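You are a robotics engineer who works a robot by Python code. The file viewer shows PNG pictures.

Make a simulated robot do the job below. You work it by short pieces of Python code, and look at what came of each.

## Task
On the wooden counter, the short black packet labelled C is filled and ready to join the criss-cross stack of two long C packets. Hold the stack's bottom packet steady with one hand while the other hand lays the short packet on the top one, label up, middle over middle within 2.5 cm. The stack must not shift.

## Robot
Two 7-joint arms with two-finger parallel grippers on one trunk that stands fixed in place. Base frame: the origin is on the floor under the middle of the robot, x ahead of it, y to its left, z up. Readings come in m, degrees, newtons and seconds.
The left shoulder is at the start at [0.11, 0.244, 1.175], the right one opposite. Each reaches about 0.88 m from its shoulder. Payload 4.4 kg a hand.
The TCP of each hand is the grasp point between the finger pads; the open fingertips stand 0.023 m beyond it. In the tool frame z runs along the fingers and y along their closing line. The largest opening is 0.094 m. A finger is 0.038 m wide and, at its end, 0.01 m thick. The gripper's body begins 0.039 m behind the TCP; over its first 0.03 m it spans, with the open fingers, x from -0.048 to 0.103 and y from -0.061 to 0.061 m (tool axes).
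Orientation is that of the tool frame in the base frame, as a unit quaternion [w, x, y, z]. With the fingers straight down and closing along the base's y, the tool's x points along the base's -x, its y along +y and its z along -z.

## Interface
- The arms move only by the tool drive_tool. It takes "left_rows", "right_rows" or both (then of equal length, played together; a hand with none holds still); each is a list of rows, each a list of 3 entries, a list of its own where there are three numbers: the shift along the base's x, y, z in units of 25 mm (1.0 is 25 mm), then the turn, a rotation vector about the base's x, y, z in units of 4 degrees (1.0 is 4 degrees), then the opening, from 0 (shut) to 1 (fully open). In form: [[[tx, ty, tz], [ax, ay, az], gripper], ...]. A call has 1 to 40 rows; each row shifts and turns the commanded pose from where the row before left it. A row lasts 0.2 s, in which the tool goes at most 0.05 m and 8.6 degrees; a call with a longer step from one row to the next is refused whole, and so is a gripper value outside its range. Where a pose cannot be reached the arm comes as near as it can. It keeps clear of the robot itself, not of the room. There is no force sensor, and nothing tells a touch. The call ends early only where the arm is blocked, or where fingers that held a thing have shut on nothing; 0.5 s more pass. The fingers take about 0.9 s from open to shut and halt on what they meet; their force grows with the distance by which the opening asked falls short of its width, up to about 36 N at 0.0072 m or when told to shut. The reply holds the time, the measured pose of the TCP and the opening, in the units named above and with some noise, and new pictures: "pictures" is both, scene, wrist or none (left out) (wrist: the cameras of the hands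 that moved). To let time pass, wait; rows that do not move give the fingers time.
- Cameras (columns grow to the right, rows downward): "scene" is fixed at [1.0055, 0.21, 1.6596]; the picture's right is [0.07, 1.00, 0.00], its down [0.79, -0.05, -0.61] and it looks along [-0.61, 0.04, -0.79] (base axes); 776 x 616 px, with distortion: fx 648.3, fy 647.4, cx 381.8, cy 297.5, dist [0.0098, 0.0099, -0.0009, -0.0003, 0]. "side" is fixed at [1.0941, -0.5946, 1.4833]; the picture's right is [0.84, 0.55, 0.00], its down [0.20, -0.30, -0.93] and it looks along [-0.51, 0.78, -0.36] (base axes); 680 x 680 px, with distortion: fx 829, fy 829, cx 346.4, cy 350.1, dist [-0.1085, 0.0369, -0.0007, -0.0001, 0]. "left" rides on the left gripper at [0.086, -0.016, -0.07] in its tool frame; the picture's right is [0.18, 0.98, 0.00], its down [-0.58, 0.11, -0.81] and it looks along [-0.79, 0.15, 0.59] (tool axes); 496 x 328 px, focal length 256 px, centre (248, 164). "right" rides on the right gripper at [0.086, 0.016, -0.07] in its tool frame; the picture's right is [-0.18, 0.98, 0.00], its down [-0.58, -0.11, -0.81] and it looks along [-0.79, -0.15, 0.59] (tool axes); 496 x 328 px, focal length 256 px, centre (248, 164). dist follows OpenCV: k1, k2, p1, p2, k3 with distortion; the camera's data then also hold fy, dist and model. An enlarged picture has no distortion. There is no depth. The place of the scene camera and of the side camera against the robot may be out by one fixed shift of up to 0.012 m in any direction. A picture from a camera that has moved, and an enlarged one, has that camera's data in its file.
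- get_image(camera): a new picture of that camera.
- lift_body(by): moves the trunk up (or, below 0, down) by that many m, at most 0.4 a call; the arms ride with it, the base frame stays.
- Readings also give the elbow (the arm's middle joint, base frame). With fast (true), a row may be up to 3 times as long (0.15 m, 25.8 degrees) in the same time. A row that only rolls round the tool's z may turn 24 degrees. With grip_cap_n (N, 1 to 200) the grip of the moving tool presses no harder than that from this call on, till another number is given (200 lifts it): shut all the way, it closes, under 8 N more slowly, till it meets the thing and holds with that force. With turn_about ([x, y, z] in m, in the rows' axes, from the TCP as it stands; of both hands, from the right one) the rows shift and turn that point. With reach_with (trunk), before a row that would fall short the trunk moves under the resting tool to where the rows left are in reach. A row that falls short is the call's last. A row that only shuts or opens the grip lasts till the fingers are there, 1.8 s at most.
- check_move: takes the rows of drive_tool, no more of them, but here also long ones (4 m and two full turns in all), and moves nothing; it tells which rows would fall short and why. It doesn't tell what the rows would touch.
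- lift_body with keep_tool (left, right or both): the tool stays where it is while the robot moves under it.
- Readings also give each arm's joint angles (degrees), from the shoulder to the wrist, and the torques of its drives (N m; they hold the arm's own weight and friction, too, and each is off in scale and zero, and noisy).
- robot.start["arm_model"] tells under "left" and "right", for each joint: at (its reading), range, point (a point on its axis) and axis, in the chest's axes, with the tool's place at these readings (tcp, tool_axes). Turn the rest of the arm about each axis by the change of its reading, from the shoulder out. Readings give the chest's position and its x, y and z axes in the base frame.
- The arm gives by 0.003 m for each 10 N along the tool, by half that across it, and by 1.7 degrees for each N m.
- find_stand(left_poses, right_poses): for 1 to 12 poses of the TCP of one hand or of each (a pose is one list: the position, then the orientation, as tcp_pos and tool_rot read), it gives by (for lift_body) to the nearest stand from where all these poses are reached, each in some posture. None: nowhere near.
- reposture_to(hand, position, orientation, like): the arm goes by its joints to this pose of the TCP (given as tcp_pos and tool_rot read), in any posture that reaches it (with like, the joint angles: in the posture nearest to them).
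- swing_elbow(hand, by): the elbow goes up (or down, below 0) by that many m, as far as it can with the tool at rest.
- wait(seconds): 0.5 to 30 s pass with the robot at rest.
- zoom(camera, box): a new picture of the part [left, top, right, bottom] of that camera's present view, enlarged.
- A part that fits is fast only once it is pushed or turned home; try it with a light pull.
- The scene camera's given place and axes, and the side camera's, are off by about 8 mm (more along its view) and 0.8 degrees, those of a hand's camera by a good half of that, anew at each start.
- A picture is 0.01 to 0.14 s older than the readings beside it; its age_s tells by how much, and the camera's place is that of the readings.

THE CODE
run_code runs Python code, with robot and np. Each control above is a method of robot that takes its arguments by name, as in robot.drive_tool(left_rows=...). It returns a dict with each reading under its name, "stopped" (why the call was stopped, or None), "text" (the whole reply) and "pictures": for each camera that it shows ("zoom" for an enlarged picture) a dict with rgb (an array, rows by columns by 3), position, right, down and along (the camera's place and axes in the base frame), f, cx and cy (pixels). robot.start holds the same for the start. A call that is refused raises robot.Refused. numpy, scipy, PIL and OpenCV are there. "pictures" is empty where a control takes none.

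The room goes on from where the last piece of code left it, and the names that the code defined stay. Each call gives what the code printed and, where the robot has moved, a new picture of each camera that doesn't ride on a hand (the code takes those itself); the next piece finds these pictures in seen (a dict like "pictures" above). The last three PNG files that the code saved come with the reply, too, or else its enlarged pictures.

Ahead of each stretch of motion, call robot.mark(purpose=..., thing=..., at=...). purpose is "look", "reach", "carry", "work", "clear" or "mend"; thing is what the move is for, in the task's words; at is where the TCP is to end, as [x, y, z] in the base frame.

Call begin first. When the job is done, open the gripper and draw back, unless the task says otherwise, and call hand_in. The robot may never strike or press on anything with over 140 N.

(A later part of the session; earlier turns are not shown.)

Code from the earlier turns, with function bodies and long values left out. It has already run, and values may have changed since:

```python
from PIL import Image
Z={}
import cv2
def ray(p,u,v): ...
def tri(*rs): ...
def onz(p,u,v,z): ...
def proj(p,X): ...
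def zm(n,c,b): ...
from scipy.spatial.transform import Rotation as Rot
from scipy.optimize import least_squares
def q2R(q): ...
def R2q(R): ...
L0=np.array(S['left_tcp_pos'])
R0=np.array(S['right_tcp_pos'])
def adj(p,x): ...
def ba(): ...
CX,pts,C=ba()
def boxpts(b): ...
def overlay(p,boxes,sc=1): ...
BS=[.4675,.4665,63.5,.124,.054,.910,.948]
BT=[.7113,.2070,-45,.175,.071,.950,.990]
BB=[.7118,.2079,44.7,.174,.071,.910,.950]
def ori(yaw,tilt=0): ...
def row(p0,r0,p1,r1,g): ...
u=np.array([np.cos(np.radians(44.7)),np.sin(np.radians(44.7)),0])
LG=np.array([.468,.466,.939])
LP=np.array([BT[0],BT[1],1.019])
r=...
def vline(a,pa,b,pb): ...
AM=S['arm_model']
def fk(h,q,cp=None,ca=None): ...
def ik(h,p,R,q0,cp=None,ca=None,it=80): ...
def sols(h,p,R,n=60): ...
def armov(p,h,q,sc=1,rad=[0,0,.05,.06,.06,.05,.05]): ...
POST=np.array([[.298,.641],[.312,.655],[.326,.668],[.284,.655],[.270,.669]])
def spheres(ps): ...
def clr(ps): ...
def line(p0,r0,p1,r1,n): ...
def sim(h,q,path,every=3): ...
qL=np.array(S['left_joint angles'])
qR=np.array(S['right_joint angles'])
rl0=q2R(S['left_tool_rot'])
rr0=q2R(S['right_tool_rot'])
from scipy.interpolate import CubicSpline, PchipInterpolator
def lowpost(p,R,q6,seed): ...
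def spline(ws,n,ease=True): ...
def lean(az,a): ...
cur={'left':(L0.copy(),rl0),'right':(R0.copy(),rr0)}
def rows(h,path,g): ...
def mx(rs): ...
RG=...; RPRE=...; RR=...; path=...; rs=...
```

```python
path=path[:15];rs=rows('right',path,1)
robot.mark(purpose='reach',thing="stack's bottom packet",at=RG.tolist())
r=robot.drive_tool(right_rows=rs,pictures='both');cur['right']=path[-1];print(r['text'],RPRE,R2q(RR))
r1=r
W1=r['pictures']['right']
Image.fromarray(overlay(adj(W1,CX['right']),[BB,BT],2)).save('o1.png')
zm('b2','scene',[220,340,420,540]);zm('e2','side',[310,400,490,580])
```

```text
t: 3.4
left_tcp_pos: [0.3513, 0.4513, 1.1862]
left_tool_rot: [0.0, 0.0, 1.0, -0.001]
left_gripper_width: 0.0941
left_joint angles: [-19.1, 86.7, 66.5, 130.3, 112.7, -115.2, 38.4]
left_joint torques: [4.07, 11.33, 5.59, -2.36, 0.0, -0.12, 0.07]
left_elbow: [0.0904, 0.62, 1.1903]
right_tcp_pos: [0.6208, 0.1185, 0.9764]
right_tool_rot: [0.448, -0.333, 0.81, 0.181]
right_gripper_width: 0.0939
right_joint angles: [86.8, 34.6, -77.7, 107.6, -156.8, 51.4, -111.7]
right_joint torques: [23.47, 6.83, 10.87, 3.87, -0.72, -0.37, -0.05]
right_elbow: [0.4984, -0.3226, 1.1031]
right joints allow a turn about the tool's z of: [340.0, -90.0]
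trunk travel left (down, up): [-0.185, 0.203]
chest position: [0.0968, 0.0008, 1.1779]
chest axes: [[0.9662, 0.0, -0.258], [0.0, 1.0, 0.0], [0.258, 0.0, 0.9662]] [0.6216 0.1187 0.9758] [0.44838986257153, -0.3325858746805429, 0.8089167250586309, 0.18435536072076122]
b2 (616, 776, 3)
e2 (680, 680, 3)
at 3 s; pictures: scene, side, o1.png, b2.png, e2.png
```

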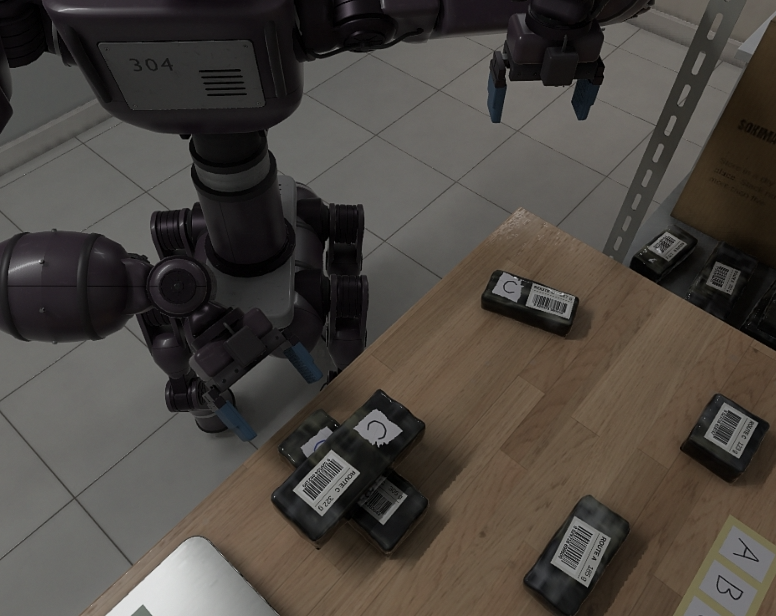

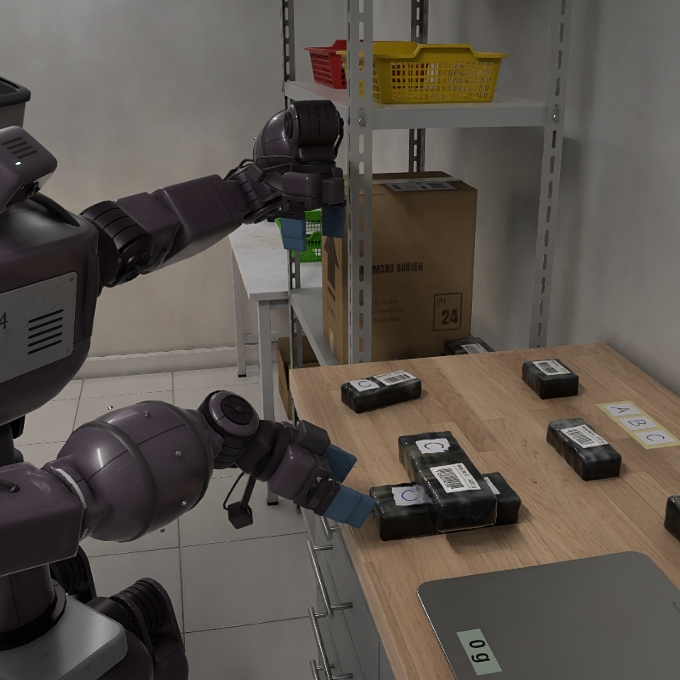

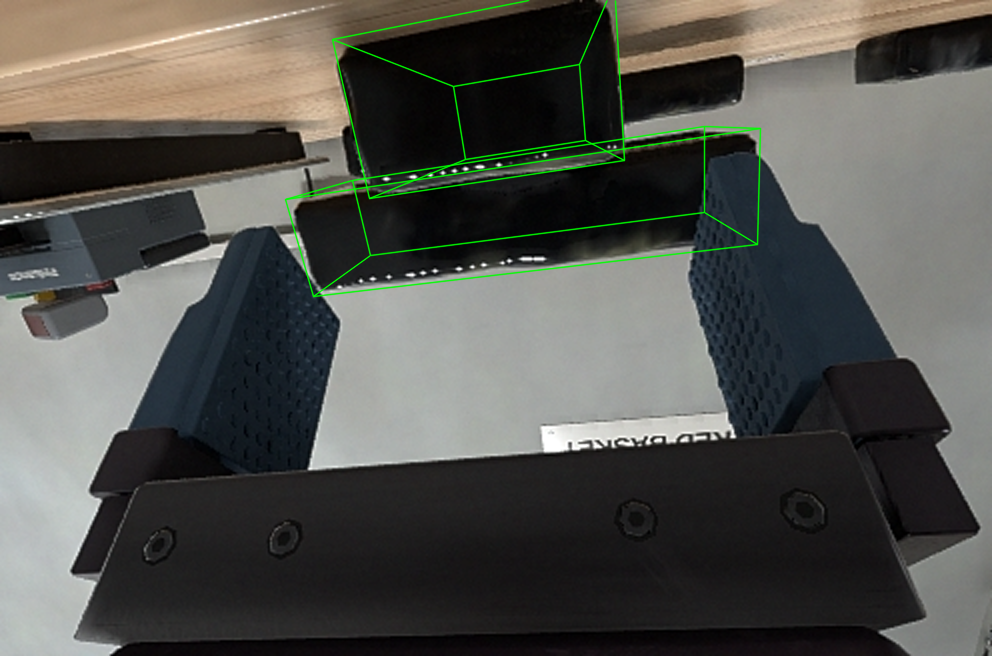

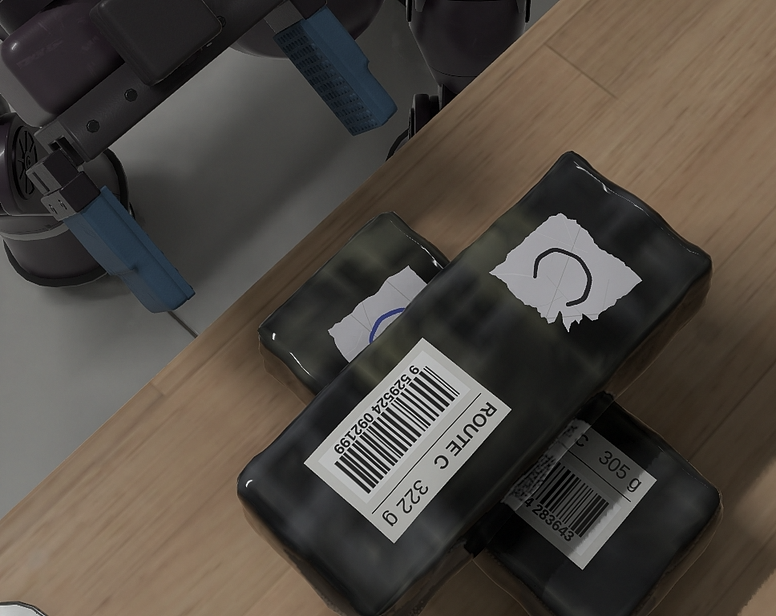

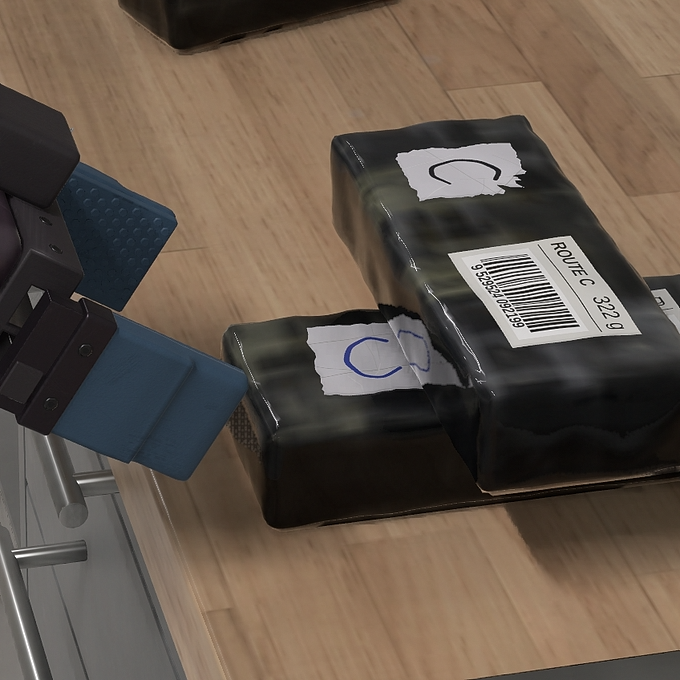

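```python
def fingov(im,p,pos,R,w,sc=1):
    M=R.as_matrix()
    for sgn in(-1,1):
        for yy in(w/2,w/2+.01):
            q=[tuple(np.round(proj(p,np.array(pos)+M@[a,sgn*yy,b])*sc).astype(int).tolist()) for a,b in[(-.019,-.03),(-.019,.023),(.019,.023),(.019,-.03)]]
            for i in range(3): cv2.line(im,q[i],q[i+1],(255,255,0),1,cv2.LINE_AA)
    return im
def both(n,c,r,h,bx):
    p=adj(Z[n],CX[c]);return fingov(overlay(p,bx),p,r[h+'_tcp_pos'],q2R(r[h+'_tool_rot']),r[h+'_gripper_width'])
zm('b3','scene',[200,335,360,475]);zm('e3','side',[310,440,430,560])
Image.fromarray(np.hstack([both('b3','scene',r1,'right',[BB]),both('e3','side',r1,'right',[BB])[:616]])).save('o2.png')
p=adj(W1,CX['right']);Image.fromarray(fingov(overlay(p,[BB],2),p,r1['right_tcp_pos'],q2R(r1['right_tool_rot']),.094,2)).save('o3.png')
LR=ori(63.5);LPR=ori(45)
for PG,PR in [([.44,.42,1.01],ori(60)),([.42,.42,1.01],ori(60)),([.42,.43,1.02],lean(-20,10)*ori(60)),([.44,.44,1.01],lean(0,12)*ori(60)),([.45,.45,1.005],lean(0,15)*ori(62))]:
    PG=np.array(PG)
    q1=lowpost(PG,PR,-112,[13,58,15,120,66,-113,85]);print(PG,np.round(q1),fk('left',q1)[2][3],[round(clr(fk('left',qL+(q1-qL)*t)[2]),3) for t in np.linspace(0,1,7)])
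    q2=sim('left',q1,spline([(PG,PR),(LG+[0,0,.04],LR),(LG,LR)],8),3)
```

```text
b3 (616, 776, 3)
e3 (680, 680, 3)
[0.44 0.42 1.01] [  13.   70.   15.  130.   81. -112.   99.] [0.1685 0.5965 1.0471] [np.float64(0.044), np.float64(0.035), np.float64(0.029), np.float64(0.028), np.float64(0.03), np.float64(0.035), np.float64(0.04)]
0 [0.445 0.429 1.008] [  13.   70.   15.  128.   80. -112.   97.] e0.000 [0.167 0.597 1.048] clr 0.036
3 [0.467 0.464 0.987] [  12.   70.   14.  121.   76. -109.   92.] e0.000 [0.163 0.596 1.044] clr 0.024
6 [0.468 0.466 0.948] [  10.   67.   11.  120.   72. -105.   90.] e0.000 [0.155 0.591 1.028] clr 0.030
7 [0.468 0.466 0.939] [  10.   67.   10.  119.   71. -105.   90.] e0.000 [0.153 0.589 1.024] clr 0.031
min clr 0.024408925026614806
[0.42 0.42 1.01] [   9.   70.   19.  133.   82. -112.   99.] [0.1499 0.5983 1.0467] [np.float64(0.044), np.float64(0.037), np.float64(0.032), np.float64(0.031), np.float64(0.036), np.float64(0.039), np.float64(0.046)]
0 [0.429 0.428 1.009] [   9.   70.   18.  131.   81. -112.   98.] e0.000 [0.152 0.599 1.048] clr 0.042
3 [0.465 0.463 0.989] [  11.   70.   14.  121.   77. -109.   93.] e0.000 [0.162 0.597 1.046] clr 0.024
6 [0.468 0.466 0.949] [  10.   68.   11.  120.   72. -105.   90.] e0.000 [0.155 0.592 1.03 ] clr 0.029
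7 [0.468 0.466 0.939] [   9.   67.   10.  119.   71. -104.   90.] e0.000 [0.153 0.59  1.026] clr 0.030
min clr 0.024376308863922808
[0.42 0.43 1.02] [   6.   62.   28.  135.   77. -112.   93.] [0.1303 0.5805 1.0026] [np.float64(0.044), np.float64(0.037), np.float64(0.033), np.float64(0.032), np.float64(0.034), np.float64(0.043), np.float64(0.056)]
0 [0.428 0.436 1.018] [   7.   63.   26.  132.   77. -112.   93.] e0.000 [0.138 0.583 1.008] clr 0.050
3 [0.464 0.463 0.992] [  13.   66.   17.  122.   75. -113.   91.] e0.000 [0.166 0.587 1.023] clr 0.030
6 [0.468 0.466 0.949] [  11.   64.   13.  120.   70. -109.   89.] e0.000 [0.157 0.581 1.008] clr 0.035
7 [0.468 0.466 0.939] [  11.   63.   12.  120.   68. -108.   89.] e0.000 [0.155 0.58  1.004] clr 0.037
min clr 0.029888325847019517
[0.44 0.44 1.01] [   8.   60.   25.  133.   70. -112.   89.] [0.1402 0.5735 0.9901] [np.float64(0.044), np.float64(0.036), np.float64(0.03), np.float64(0.028), np.float64(0.031), np.float64(0.042), np.float64(0.056)]
0 [0.445 0.445 1.008] [  10.   61.   24.  131.   70. -113.   90.] e0.000 [0.147 0.575 0.994] clr 0.051
3 [0.467 0.465 0.986] [  14.   63.   17.  121.   72. -115.   90.] e0.000 [0.169 0.58  1.008] clr 0.034
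6 [0.468 0.466 0.947] [  12.   61.   14.  120.   68. -111.   88.] e0.000 [0.159 0.574 0.994] clr 0.039
7 [0.468 0.466 0.939] [  11.   61.   13.  120.   67. -111.   88.] e0.000 [0.156 0.573 0.992] clr 0.041
min clr 0.03356967212017878
[0.45  0.45  1.005] [   9.   56.   27.  132.   65. -112.   87.] [0.1414 0.5607 0.9689] [np.float64(0.044), np.float64(0.035), np.float64(0.028), np.float64(0.025), np.float64(0.028), np.float64(0.039), np.float64(0.059)]
0 [0.453 0.453 1.003] [  11.   57.   25.  130.   66. -114.   87.] e0.000 [0.149 0.563 0.974] clr 0.054
3 [0.468 0.466 0.983] [  14.   63.   16.  121.   72. -115.   90.] e0.000 [0.17  0.579 1.007] clr 0.034
6 [0.468 0.466 0.947] [  12.   61.   14.  120.   68. -112.   88.] e0.000 [0.159 0.574 0.993] clr 0.040
7 [0.468 0.466 0.939] [  11.   61.   13.  120.   67. -111.   87.] e0.000 [0.157 0.572 0.991] clr 0.041
min clr 0.033835942746164374
at 3 s; pictures: e3.png, o2.png, o3.png
```

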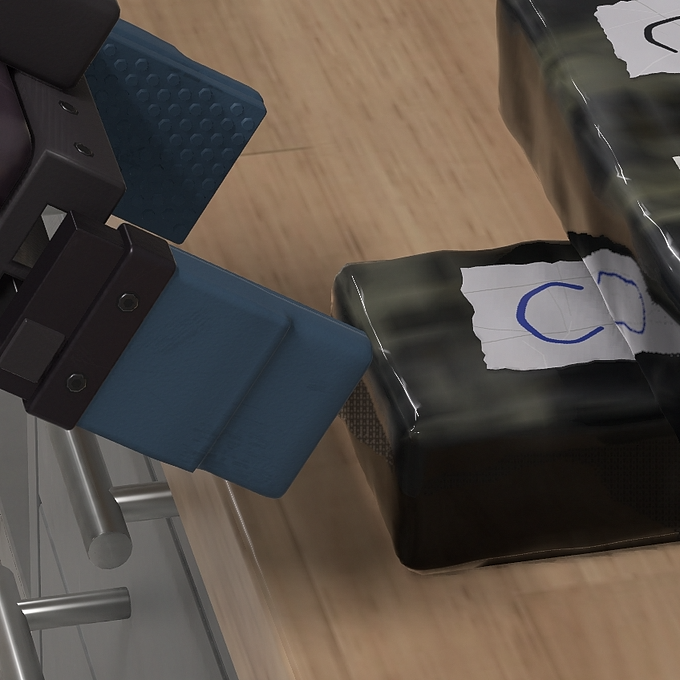

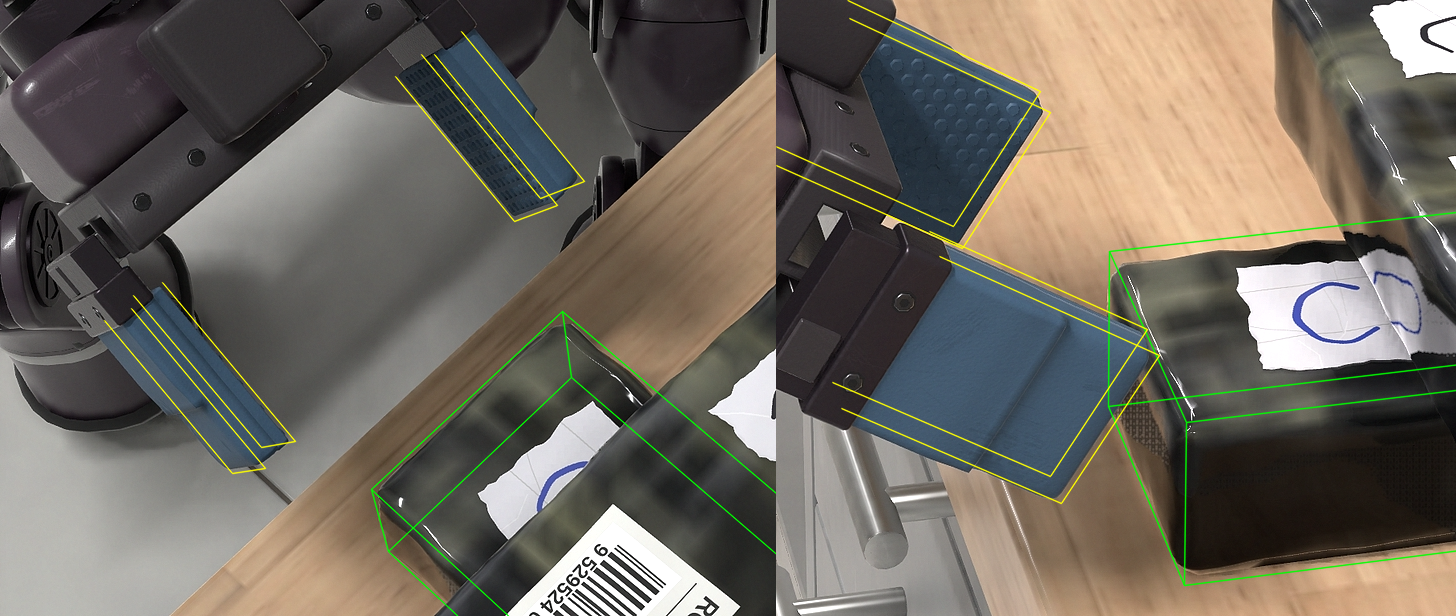

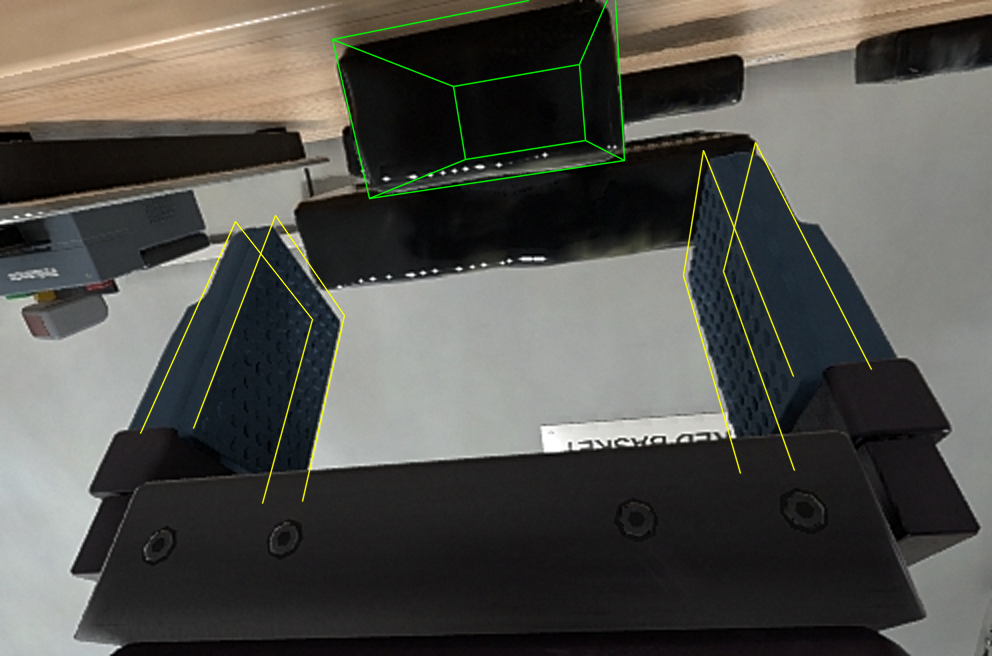

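```python
path=spline([cur['right'],(RG,RR)],6);rs=rows('right',path,1)
assert 'every row' in robot.check_move(right_rows=rs)['text']
r=robot.drive_tool(right_rows=rs,pictures='wrist');cur['right']=path[-1];r2=r
print(r['stopped'],r['right_tcp_pos'],r['right_tool_rot'],r['right_joint angles'],r['right_elbow'],RG)
zm('b4','scene',[240,370,370,490]);zm('e4','side',[335,445,455,565])
Image.fromarray(np.hstack([both('b4','scene',r,'right',[BB]),both('e4','side',r,'right',[BB])[:616]])).save('o2.png')
p=adj(r['pictures']['right'],CX['right']);Image.fromarray(fingov(overlay(p,[BB],2),p,r['right_tcp_pos'],q2R(r['right_tool_rot']),.094,2)).save('o3.png')
```

```text
None [0.6555, 0.1538, 0.9451] [0.449, -0.332, 0.809, 0.185] [86.4, 27.7, -78.8, 94.9, -157.6, 45.1, -113.3] [0.5, -0.2806, 1.0824] [0.6578 0.1544 0.944 ]
b4 (616, 776, 3)
e4 (680, 680, 3)
at 5 s; pictures: scene, side, e4.png, o2.png, o3.png
```

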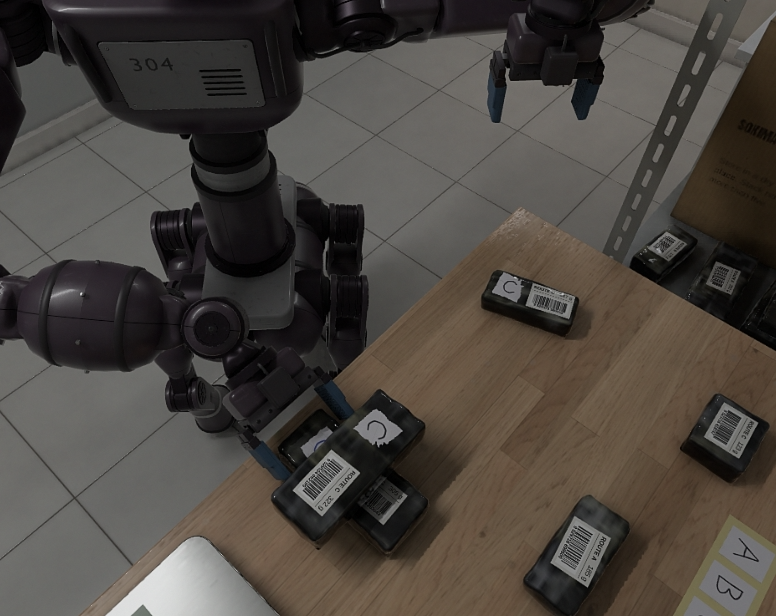

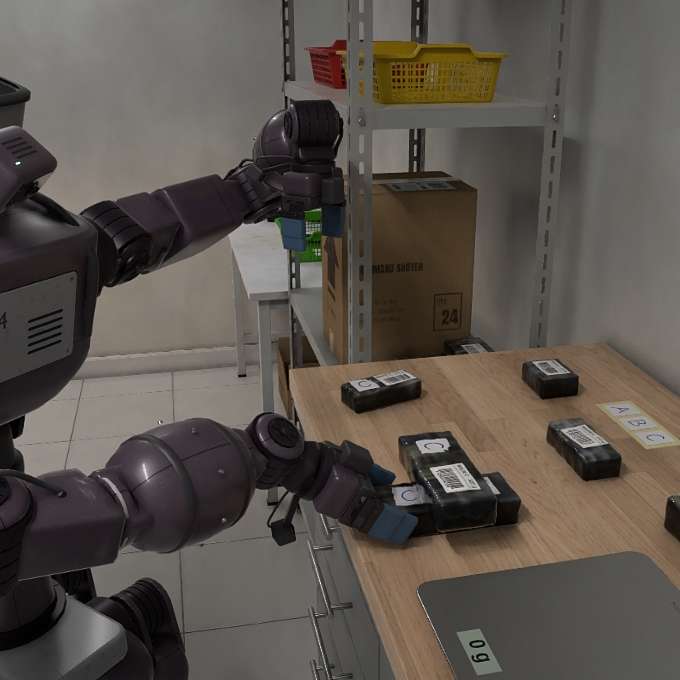

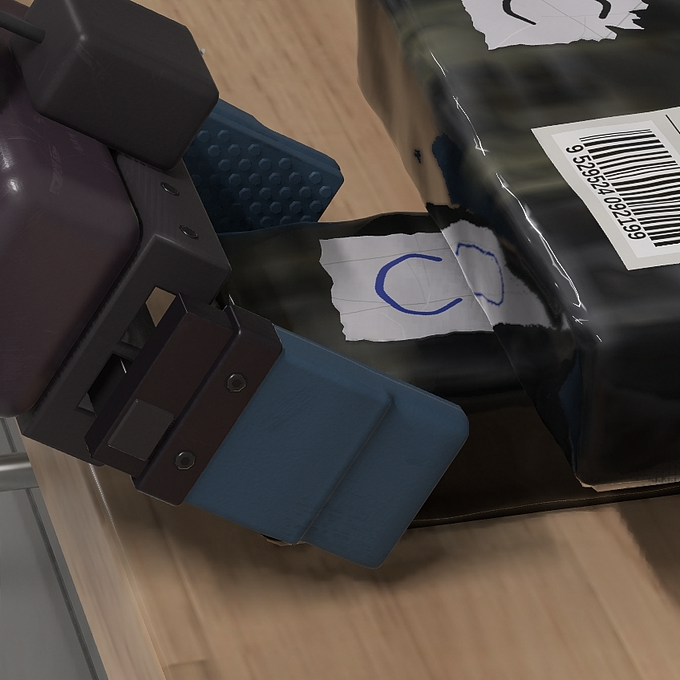

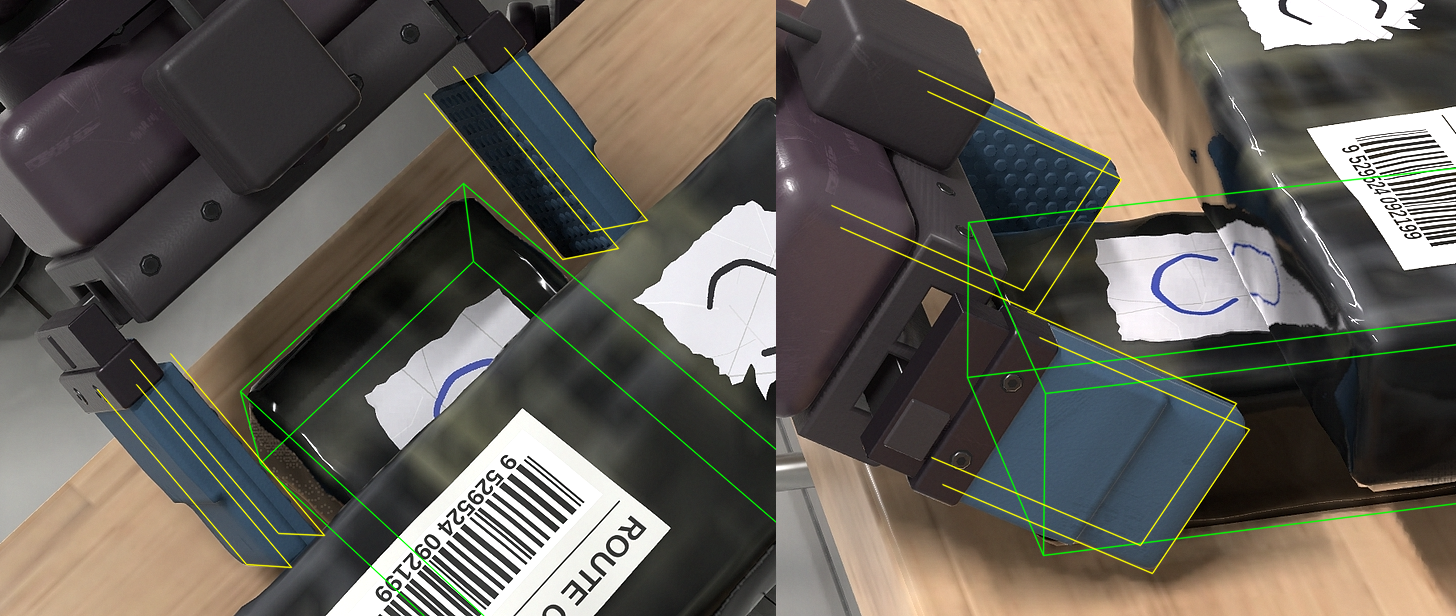

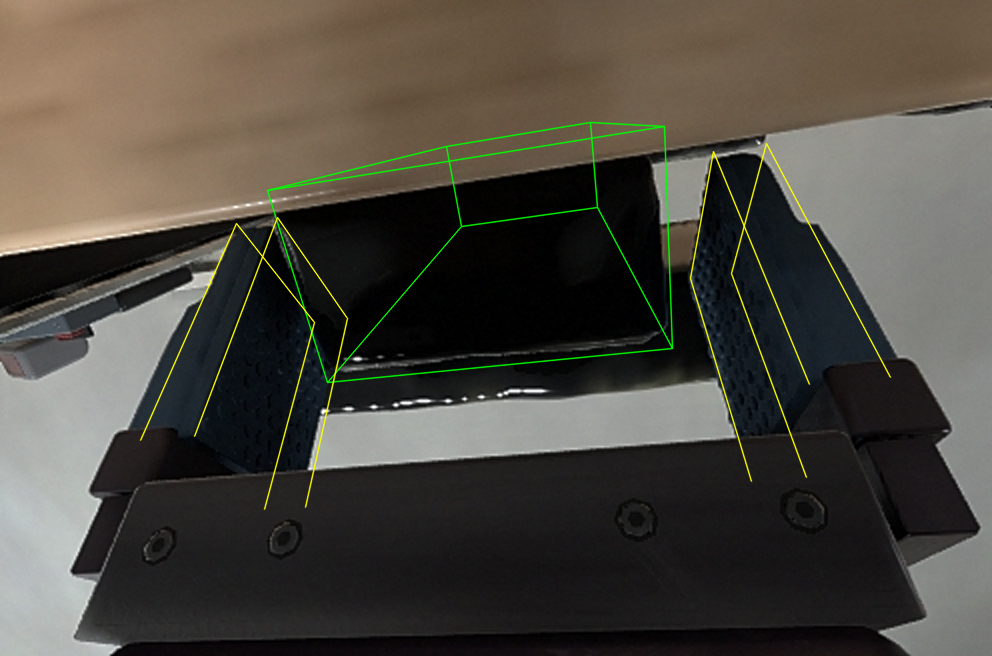

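```python
robot.mark(purpose='work',thing="stack's bottom packet (hold steady)",at=RG.tolist())
r=robot.drive_tool(right_rows=[[[0,0,0],[0,0,0],0]],grip_cap_n=14,pictures='wrist');r3=r
print(r['text'])
zm('b5','scene',[250,370,450,570]);zm('e5','side',[355,400,535,580])
def shift(a,b,box):
    x0,y0,x1,y1=box;A=cv2.cvtColor(Z[a]['rgb'],cv2.COLOR_RGB2GRAY).astype(np.float32);B=cv2.cvtColor(Z[b]['rgb'],cv2.COLOR_RGB2GRAY).astype(np.float32)
    m=cv2.matchTemplate(B,A[y0:y1,x0:x1],cv2.TM_CCOEFF_NORMED);_,v,_,l=cv2.minMaxLoc(m);return l[0]-x0,l[1]-y0,round(v,2)
print('px of 0.37mm',shift('b','b5',(400,120,550,240)),shift('b','b5',(215,250,420,450)),shift('b','b5',(450,350,570,480)),shift('e','e5',(140,325,230,395)))
```

```text
t: 6.6
left_tcp_pos: [0.351, 0.4513, 1.1862]
left_tool_rot: [0.0, 0.0, 1.0, -0.001]
left_gripper_width: 0.0941
left_joint angles: [-19.1, 86.7, 66.5, 130.3, 112.7, -115.2, 38.4]
left_joint torques: [3.75, 12.03, 5.34, -2.21, 0.03, -0.19, 0.13]
left_elbow: [0.0904, 0.62, 1.1903]
right_tcp_pos: [0.6557, 0.154, 0.9448]
right_tool_rot: [0.45, -0.331, 0.809, 0.185]
right_gripper_width: 0.0758
right_joint angles: [86.4, 27.7, -78.8, 94.9, -157.7, 45.1, -113.3]
right_joint torques: [24.51, 5.78, 11.09, 3.47, -0.57, -0.35, -0.02]
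right_elbow: [0.5, -0.2806, 1.0824]
right joints allow a turn about the tool's z of: [340.0, -90.0]
trunk travel left (down, up): [-0.185, 0.203]
chest position: [0.0965, 0.0008, 1.178]
chest axes: [[0.9662, 0.0, -0.2576], [0.0, 1.0, 0.0], [0.2576, 0.0, 0.9662]]
b5 (616, 776, 3)
e5 (680, 680, 3)
px of 0.37mm (2, -1, 0.98) (1, -2, 0.97) (1, 0, 0.97) (0, -2, 0.94)
at 7 s; pictures: scene, side, b5.png, e5.png
```

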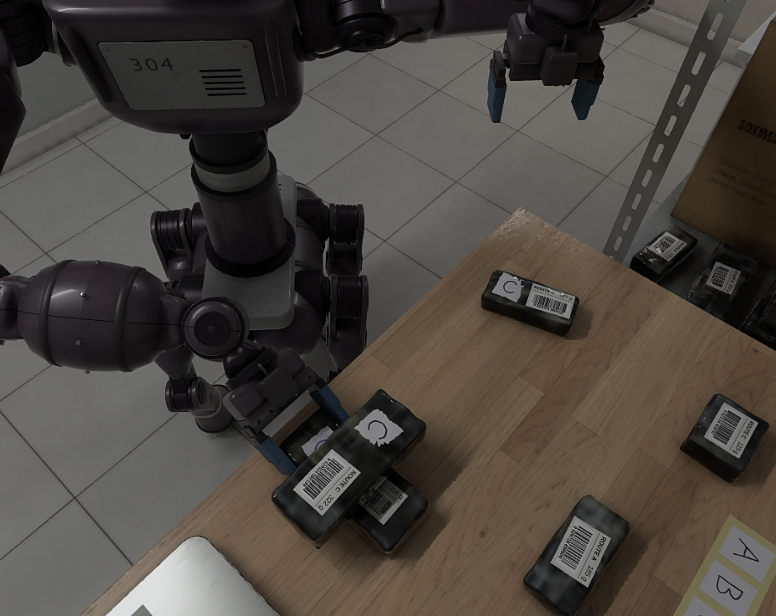

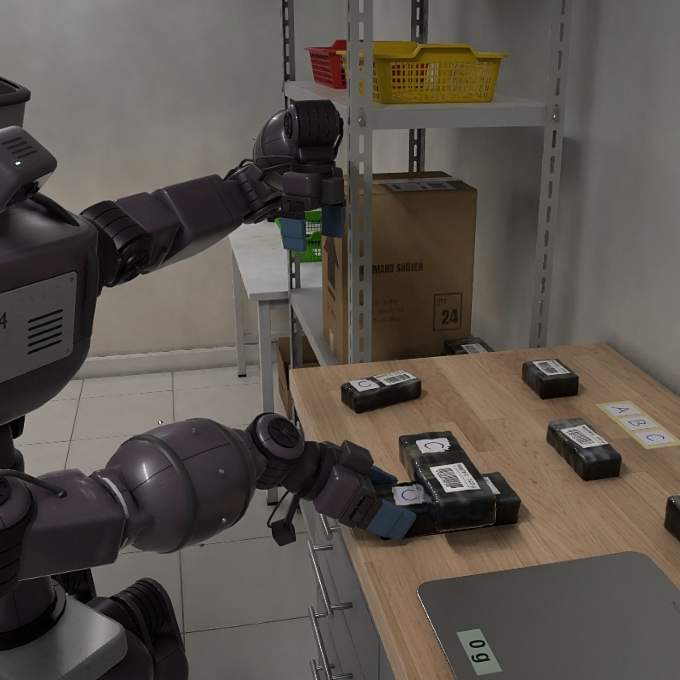

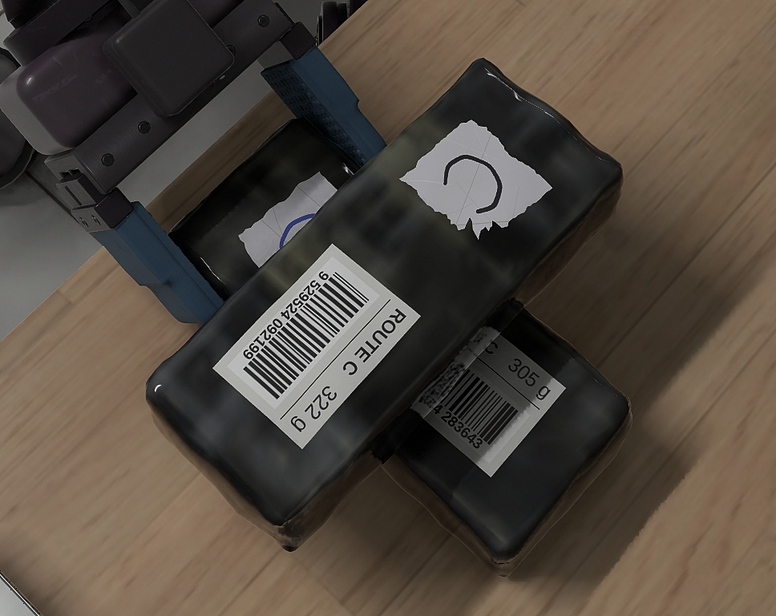

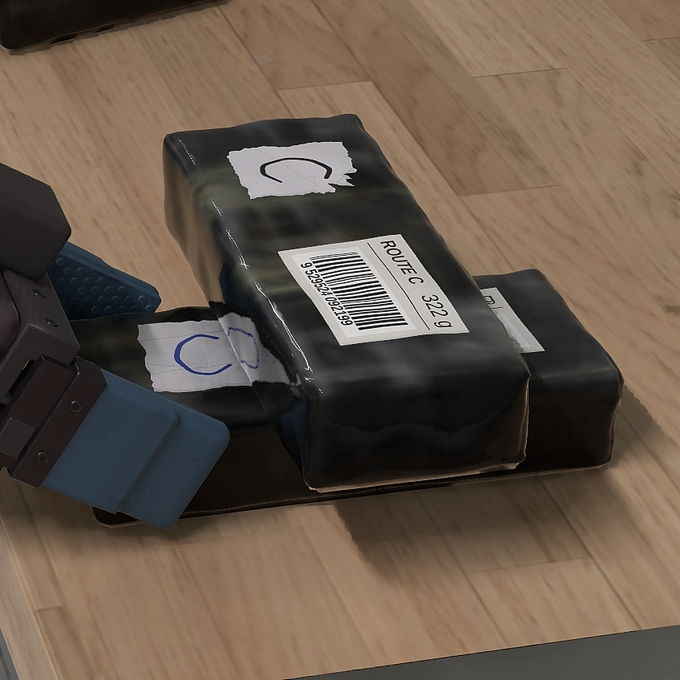

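```python
PG=np.array([.44,.44,1.012]);PR=lean(0,12)*ori(60)
q1=lowpost(PG,PR,-111,[13,58,15,120,66,-113,85]);print(q1)
for t in np.linspace(0,1,7):
    x,M,ps,ax=fk('left',qL+(q1-qL)*t);print(np.round(x,3),np.round(ps[3],3),'%.3f'%clr(ps),np.round([c[2]-rr for c,rr in spheres(ps)],3))
robot.mark(purpose='reach',thing='short black packet labelled C',at=LG.tolist())
r=robot.reposture_to(hand='left',position=PG.tolist(),orientation=R2q(PR),like=q1.tolist());r4=r
print(r['text']);cur['left']=(PG,PR)
W2=robot.get_image(camera='left')['pictures']['left']
p=adj(W2,CX['left']);Image.fromarray(fingov(overlay(p,[BS],2),p,r['left_tcp_pos'],q2R(r['left_tool_rot']),.094,2)).save('o3.png')
```

```text
[   7.9851   60.9046   25.2805  132.8457   70.4362 -111.       90.0014]
[0.349 0.452 1.186] [0.09 0.62 1.19] 0.044 [1.127 1.182 1.198 1.205 1.212 1.243 1.298]
[0.36  0.467 1.158] [0.088 0.62  1.158] 0.036 [1.095 1.148 1.165 1.173 1.18  1.212 1.27 ]
[0.372 0.475 1.127] [0.089 0.617 1.125] 0.030 [1.062 1.113 1.131 1.14  1.147 1.18  1.239]
[0.386 0.477 1.097] [0.096 0.612 1.092] 0.028 [1.029 1.078 1.096 1.105 1.114 1.148 1.208]
[0.402 0.472 1.066] [0.106 0.603 1.059] 0.031 [0.996 1.043 1.062 1.072 1.081 1.115 1.177]
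[0.42  0.46  1.038] [0.121 0.592 1.027] 0.041 [0.964 1.009 1.029 1.039 1.049 1.085 1.147]
[0.44  0.44  1.012] [0.139 0.577 0.997] 0.054 [0.934 0.978 0.999 1.009 1.02  1.056 1.12 ]
t: 8.6
left_tcp_pos: [0.4386, 0.4381, 1.0115]
left_tool_rot: [0.09, -0.499, 0.86, -0.052]
left_gripper_width: 0.0941
left_joint angles: [4.3, 66.4, 24.7, 132.7, 73.3, -104.9, 92.3]
left_joint torques: [7.78, 13.18, 6.09, 2.26, -0.18, -0.02, 0.08]
left_elbow: [0.1282, 0.5912, 1.029]
right_tcp_pos: [0.6556, 0.1539, 0.9448]
right_tool_rot: [0.449, -0.332, 0.809, 0.185]
right_gripper_width: 0.0758
right_joint angles: [86.4, 27.7, -78.8, 94.9, -157.7, 45.2, -113.3]
right_joint torques: [25.4, 5.86, 11.57, 3.07, -0.75, -0.65, -0.14]
right_elbow: [0.5, -0.2806, 1.0824]
trunk travel left (down, up): [-0.185, 0.203]
chest position: [0.0965, 0.0008, 1.178]
chest axes: [[0.9663, 0.0, -0.2576], [0.0, 1.0, 0.0], [0.2576, 0.0, 0.9663]]
at 9 s; pictures: scene, side, o3.png
```

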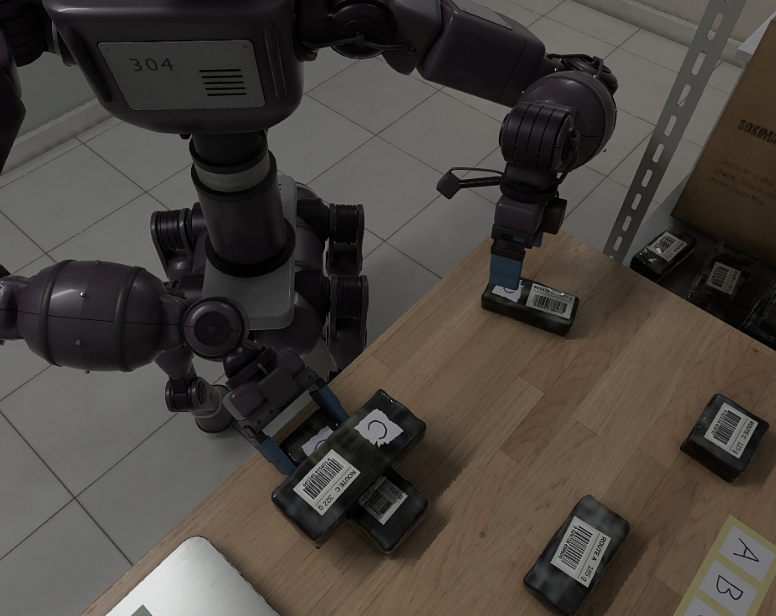

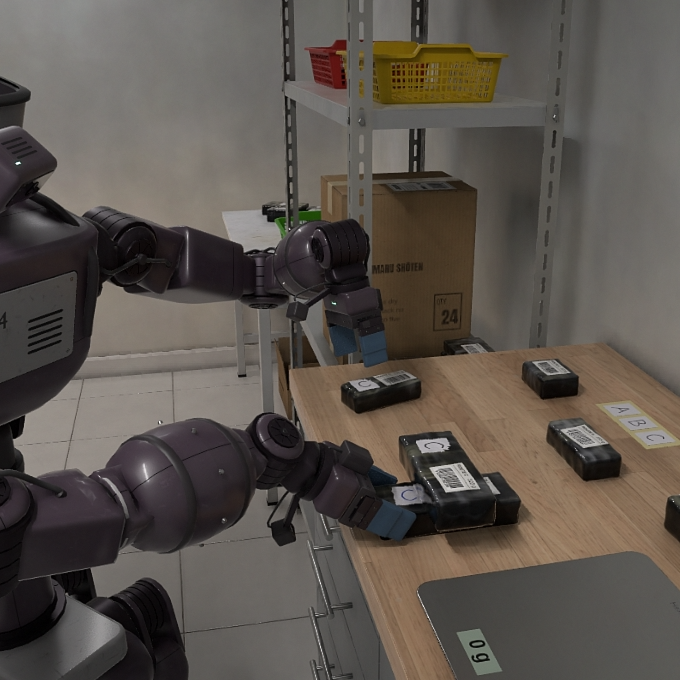

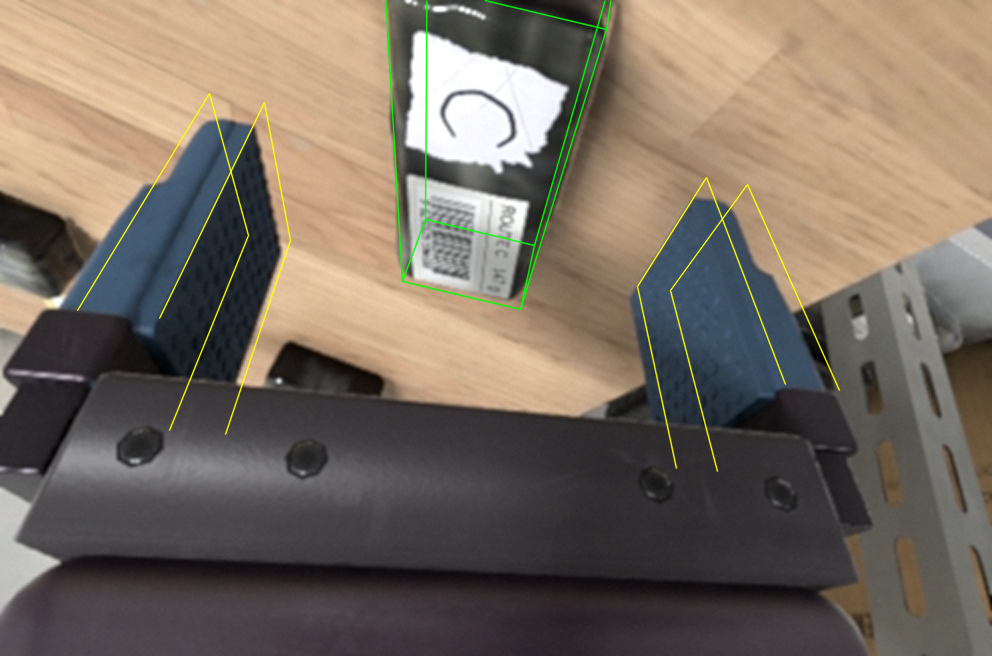

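```python
for z in [.9,1.0,1.1]: print([proj(p,[*POST[i],z])*2 for i in (0,2,4)])
ql=np.array(r4['left_joint angles'])
LG=np.array([.468,.4662,.940])
LP=np.array([BT[0],BT[1]+.0005,.940+.080])
desc=spline([cur['left'],(LG+[-.002,-.002,.034],lean(0,2)*ori(63.5)),(LG,LR)],8)
def carry(ln,w2=[.495,.375,.985],w3=[.585,.285,1.048]):
    return spline([(LG,LR),(LG+[0,-.010,.024],lean(-30,3)*LR),(w2,lean(-30,ln)*ori(56)),(w3,lean(-35,ln*.8)*ori(48)),(LP+[0,0,.028],LPR)],18)
for lim in [-115,-105]:
    AM['left']['range'][5][0]=lim
    print('LIM',lim);q2=sim('left',ql,desc,4)
    for ln in [10,20]:
        print('lean',ln);sim('left',q2,carry(ln),3)
AM['left']['range'][5][0]=-115
for ln in [0,10,20]:
    print(ln,robot.check_move(left_rows=rows('left',desc+carry(ln)+line(LP+[0,0,.028],LPR,LP,LPR,3),1))['text'])
```

```text
[array([904.861 , 342.9385]), array([833.0086, 367.7623]), array([952.9534, 369.8238])]
[array([956.5917, 542.5224]), array([863.1713, 547.3748]), array([1013.1926,  566.0318])]
[array([1040.9216,  867.8781]), array([909.31, 822.12]), array([1109.049 ,  878.2504])]
LIM -115
0 [0.444 0.444 1.009] [   5.   67.   23.  131.   74. -105.   92.] e0.000 [0.133 0.594 1.033] clr 0.043
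4 [0.466 0.464 0.972] [  10.   68.   14.  122.   74. -106.   91.] e0.000 [0.154 0.594 1.036] clr 0.029
7 [0.468 0.466 0.94 ] [  10.   67.   10.  119.   71. -104.   90.] e0.000 [0.153 0.59  1.026] clr 0.030
min clr 0.0286668130593401
lean 10
0 [0.468 0.463 0.951] [  10.   67.   12.  120.   72. -105.   91.] e0.000 [0.153 0.591 1.027] clr 0.031
3 [0.475 0.426 0.975] [  13.   66.   12.  125.   73. -104.   94.] e0.000 [0.167 0.586 1.02 ] clr 0.040
6 [0.507 0.356 0.996] [  27.   64.    1.  127.   73. -105.   98.] e0.000 [0.235 0.569 1.016] clr 0.033
9 [0.566 0.3   1.044] [  48.   60.  -12.  119.   75. -112.   99.] e0.000 [0.333 0.529 1.035] clr 0.054
12 [0.631 0.253 1.048] [  61.   52.  -22.  107.   71. -114.   96.] e0.000 [0.399 0.477 1.046] clr 0.130
15 [0.688 0.219 1.048] [  70.   46.  -29.   92.   68. -115.   91.] e0.000 [0.444 0.428 1.065] clr 0.196
17 [0.711 0.208 1.048] [  74.   44.  -31.   85.   67. -115.   89.] e0.000 [0.46  0.406 1.075] clr 0.223
min clr 0.02454720028365595
lean 20
0 [0.468 0.463 0.951] [  10.   67.   12.  120.   72. -105.   91.] e0.000 [0.154 0.591 1.028] clr 0.031
3 [0.474 0.427 0.974] [  10.   64.   15.  126.   72. -101.   92.] e0.000 [0.154 0.583 1.012] clr 0.044
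6 [0.505 0.359 0.994] [ 20.  61.   7. 130.  70. -98.  94.] e0.000 [0.202 0.568 0.996] clr 0.049
9 [0.565 0.301 1.043] [  43.   60.   -7.  122.   73. -105.   97.] e0.000 [0.311 0.537 1.023] clr 0.042
12 [0.631 0.252 1.048] [  58.   53.  -19.  109.   70. -109.   95.] e0.000 [0.388 0.485 1.039] clr 0.117
15 [0.688 0.219 1.048] [  70.   47.  -28.   93.   68. -113.   91.] e0.000 [0.441 0.431 1.063] clr 0.191
17 [0.711 0.208 1.048] [  74.   44.  -31.   85.   67. -115.   89.] e0.000 [0.46  0.406 1.076] clr 0.222
min clr 0.02916264740433122
LIM -105
0 [0.444 0.444 1.009] [   5.   67.   23.  131.   74. -105.   92.] e0.000 [0.133 0.595 1.034] clr 0.043
4 [0.466 0.464 0.972] [   9.   70.   13.  121.   75. -105.   92.] e0.000 [0.153 0.597 1.044] clr 0.027
7 [0.468 0.466 0.94 ] [   9.   68.   10.  119.   72. -103.   90.] e0.000 [0.152 0.593 1.033] clr 0.029
min clr 0.027038716144475478
lean 10
0 [0.468 0.463 0.951] [   9.   68.   11.  120.   73. -103.   91.] e0.000 [0.152 0.594 1.035] clr 0.029
3 [0.475 0.426 0.975] [  12.   67.   11.  125.   74. -103.   94.] e0.000 [0.166 0.59  1.028] clr 0.038
6 [0.507 0.356 0.996] [  27.   65.   -0.  127.   74. -104.   98.] e0.000 [0.234 0.572 1.023] clr 0.031
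9 [0.566 0.3   1.044] [  50.   66.  -18.  119.   79. -105.  101.] e0.000 [0.327 0.548 1.072] clr 0.034
12 [0.631 0.253 1.048] [  66.   60.  -32.  107.   78. -105.   98.] e0.000 [0.395 0.502 1.093] clr 0.106
15 [0.688 0.219 1.048] [  76.   54.  -42.   93.   78. -105.   94.] e0.000 [0.442 0.454 1.116] clr 0.173
17 [0.711 0.208 1.048] [  81.   51.  -46.   86.   78. -105.   92.] e0.000 [0.459 0.431 1.127] clr 0.202
min clr 0.018243568751576122
lean 20
0 [0.468 0.463 0.951] [   9.   69.   11.  120.   73. -103.   91.] e0.000 [0.153 0.594 1.035] clr 0.029
3 [0.474 0.427 0.974] [  10.   66.   14.  126.   73. -100.   93.] e0.000 [0.153 0.587 1.019] clr 0.042
6 [0.505 0.359 0.994] [ 20.  63.   7. 130.  71. -96.  95.] e0.000 [0.201 0.572 1.003] clr 0.046
9 [0.565 0.301 1.043] [  43.   61.   -8.  122.   74. -104.   98.] e0.000 [0.31  0.541 1.029] clr 0.038
12 [0.631 0.252 1.048] [  60.   57.  -24.  109.   73. -105.   97.] e0.000 [0.386 0.498 1.06 ] clr 0.105
15 [0.688 0.219 1.048] [  75.   53.  -39.   93.   76. -105.   94.] e0.000 [0.44  0.454 1.106] clr 0.172
17 [0.711 0.208 1.048] [  81.   51.  -46.   86.   78. -105.   92.] e0.000 [0.459 0.431 1.127] clr 0.202
min clr 0.025656853967552365
0 every row is in reach
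10 every row is in reach
20 every row is in reach
at 9 s; pictures: scene, side
```

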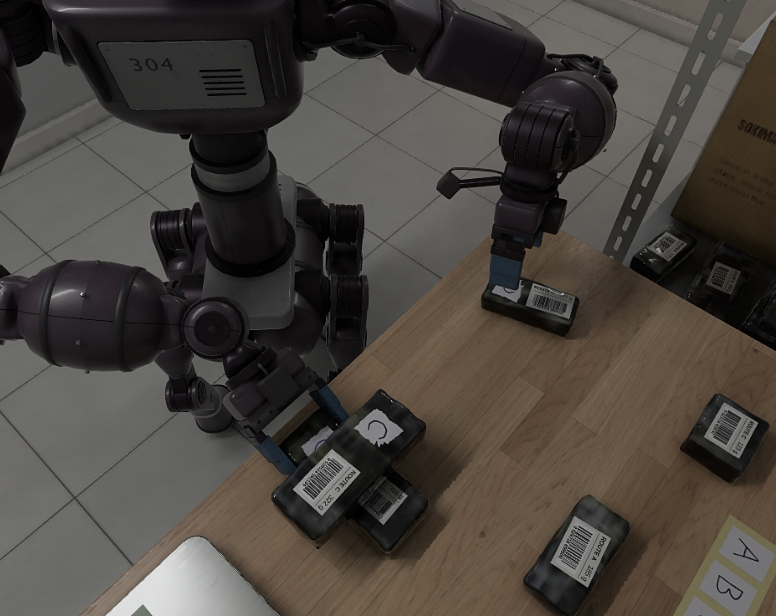

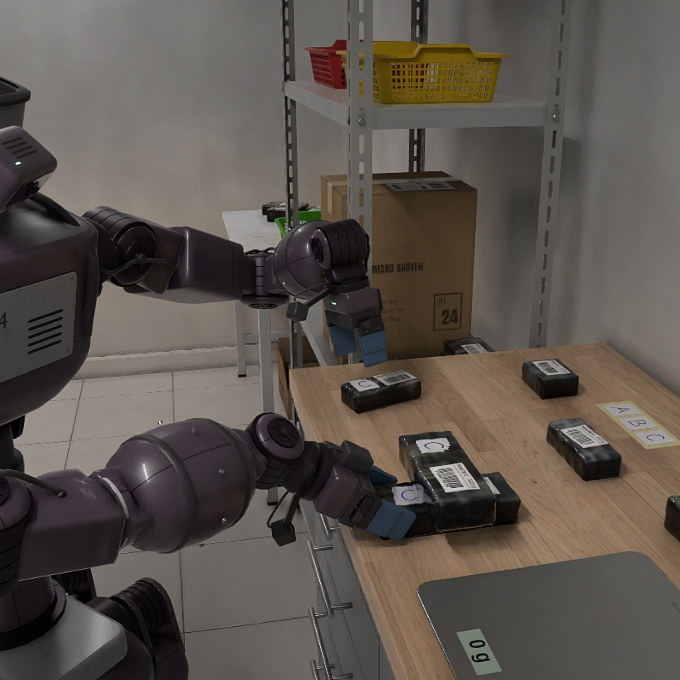

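```python
cur['left']=((PG+np.array(r4['left_tcp_pos']))/2,PR)
desc=spline([cur['left'],(LG+[-.001,-.001,.036],lean(0,2)*ori(63.5)),(LG,LR)],8)
rs=rows('left',desc,[1,1,1,1,.95,.9,.85,.8]);print(mx(rs))
r=robot.drive_tool(left_rows=rs);cur['left']=desc[-1]
print(r['stopped'],r['left_tcp_pos'],r['left_tool_rot'],R2q(LR),r['left_joint angles'],r['left_elbow'])
assert r['stopped'] is None and np.linalg.norm(np.array(r['left_tcp_pos'])-LG)<.004
r=robot.drive_tool(left_rows=[[[0,0,0],[0,0,0],0]],grip_cap_n=16,pictures='wrist');r5=r
print(r['text'])
zm('a2','scene',[460,220,600,360]);zm('d2','side',[325,320,440,435])
Image.fromarray(np.hstack([both('a2','scene',r,'left',[BS]),both('d2','side',r,'left',[BS])[:616]])).save('o2.png')
Image.fromarray(overlay(adj(r['pictures']['left'],CX['left']),[],2)).save('o3.png')
zm('m2','scene',[480,20,740,240])
```

```text
(np.float64(0.01359884701085577), np.float64(2.8025940238050477))
None [0.4699, 0.4672, 0.9406] [0.0, -0.527, 0.85, 0.0] [0.0, -0.5262139236518696, 0.8503522249955628, 0.0] [7.5, 77.6, 5.0, 118.9, 77.3, -93.6, 92.9] [0.1528, 0.6119, 1.0853]
t: 12.1
left_tcp_pos: [0.47, 0.4672, 0.9404]
left_tool_rot: [0.0, -0.527, 0.85, 0.0]
left_gripper_width: 0.0617
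left_joint angles: [7.5, 77.6, 5.0, 118.9, 77.3, -93.6, 92.9]
left_joint torques: [9.95, 14.77, 7.01, 1.32, 0.01, -0.22, 0.15]
left_elbow: [0.1528, 0.6119, 1.0853]
right_tcp_pos: [0.6556, 0.1539, 0.9448]
right_tool_rot: [0.45, -0.332, 0.808, 0.186]
right_gripper_width: 0.0758
right_joint angles: [86.5, 27.7, -78.8, 95.0, -157.7, 45.2, -113.3]
right_joint torques: [24.54, 5.77, 10.98, 3.42, -0.91, -0.39, -0.06]
right_elbow: [0.5015, -0.28, 1.0833]
left joints allow a turn about the tool's z of: [260.0, -80.0]
trunk travel left (down, up): [-0.185, 0.203]
chest position: [0.0967, 0.0008, 1.1777]
chest axes: [[0.966, 0.0, -0.2584], [0.0, 1.0, 0.0], [0.2584, 0.0, 0.966]]
a2 (616, 776, 3)
d2 (680, 680, 3)
m2 (616, 776, 3)
at 12 s; pictures: scene, side, o2.png, o3.png, m2.png
```

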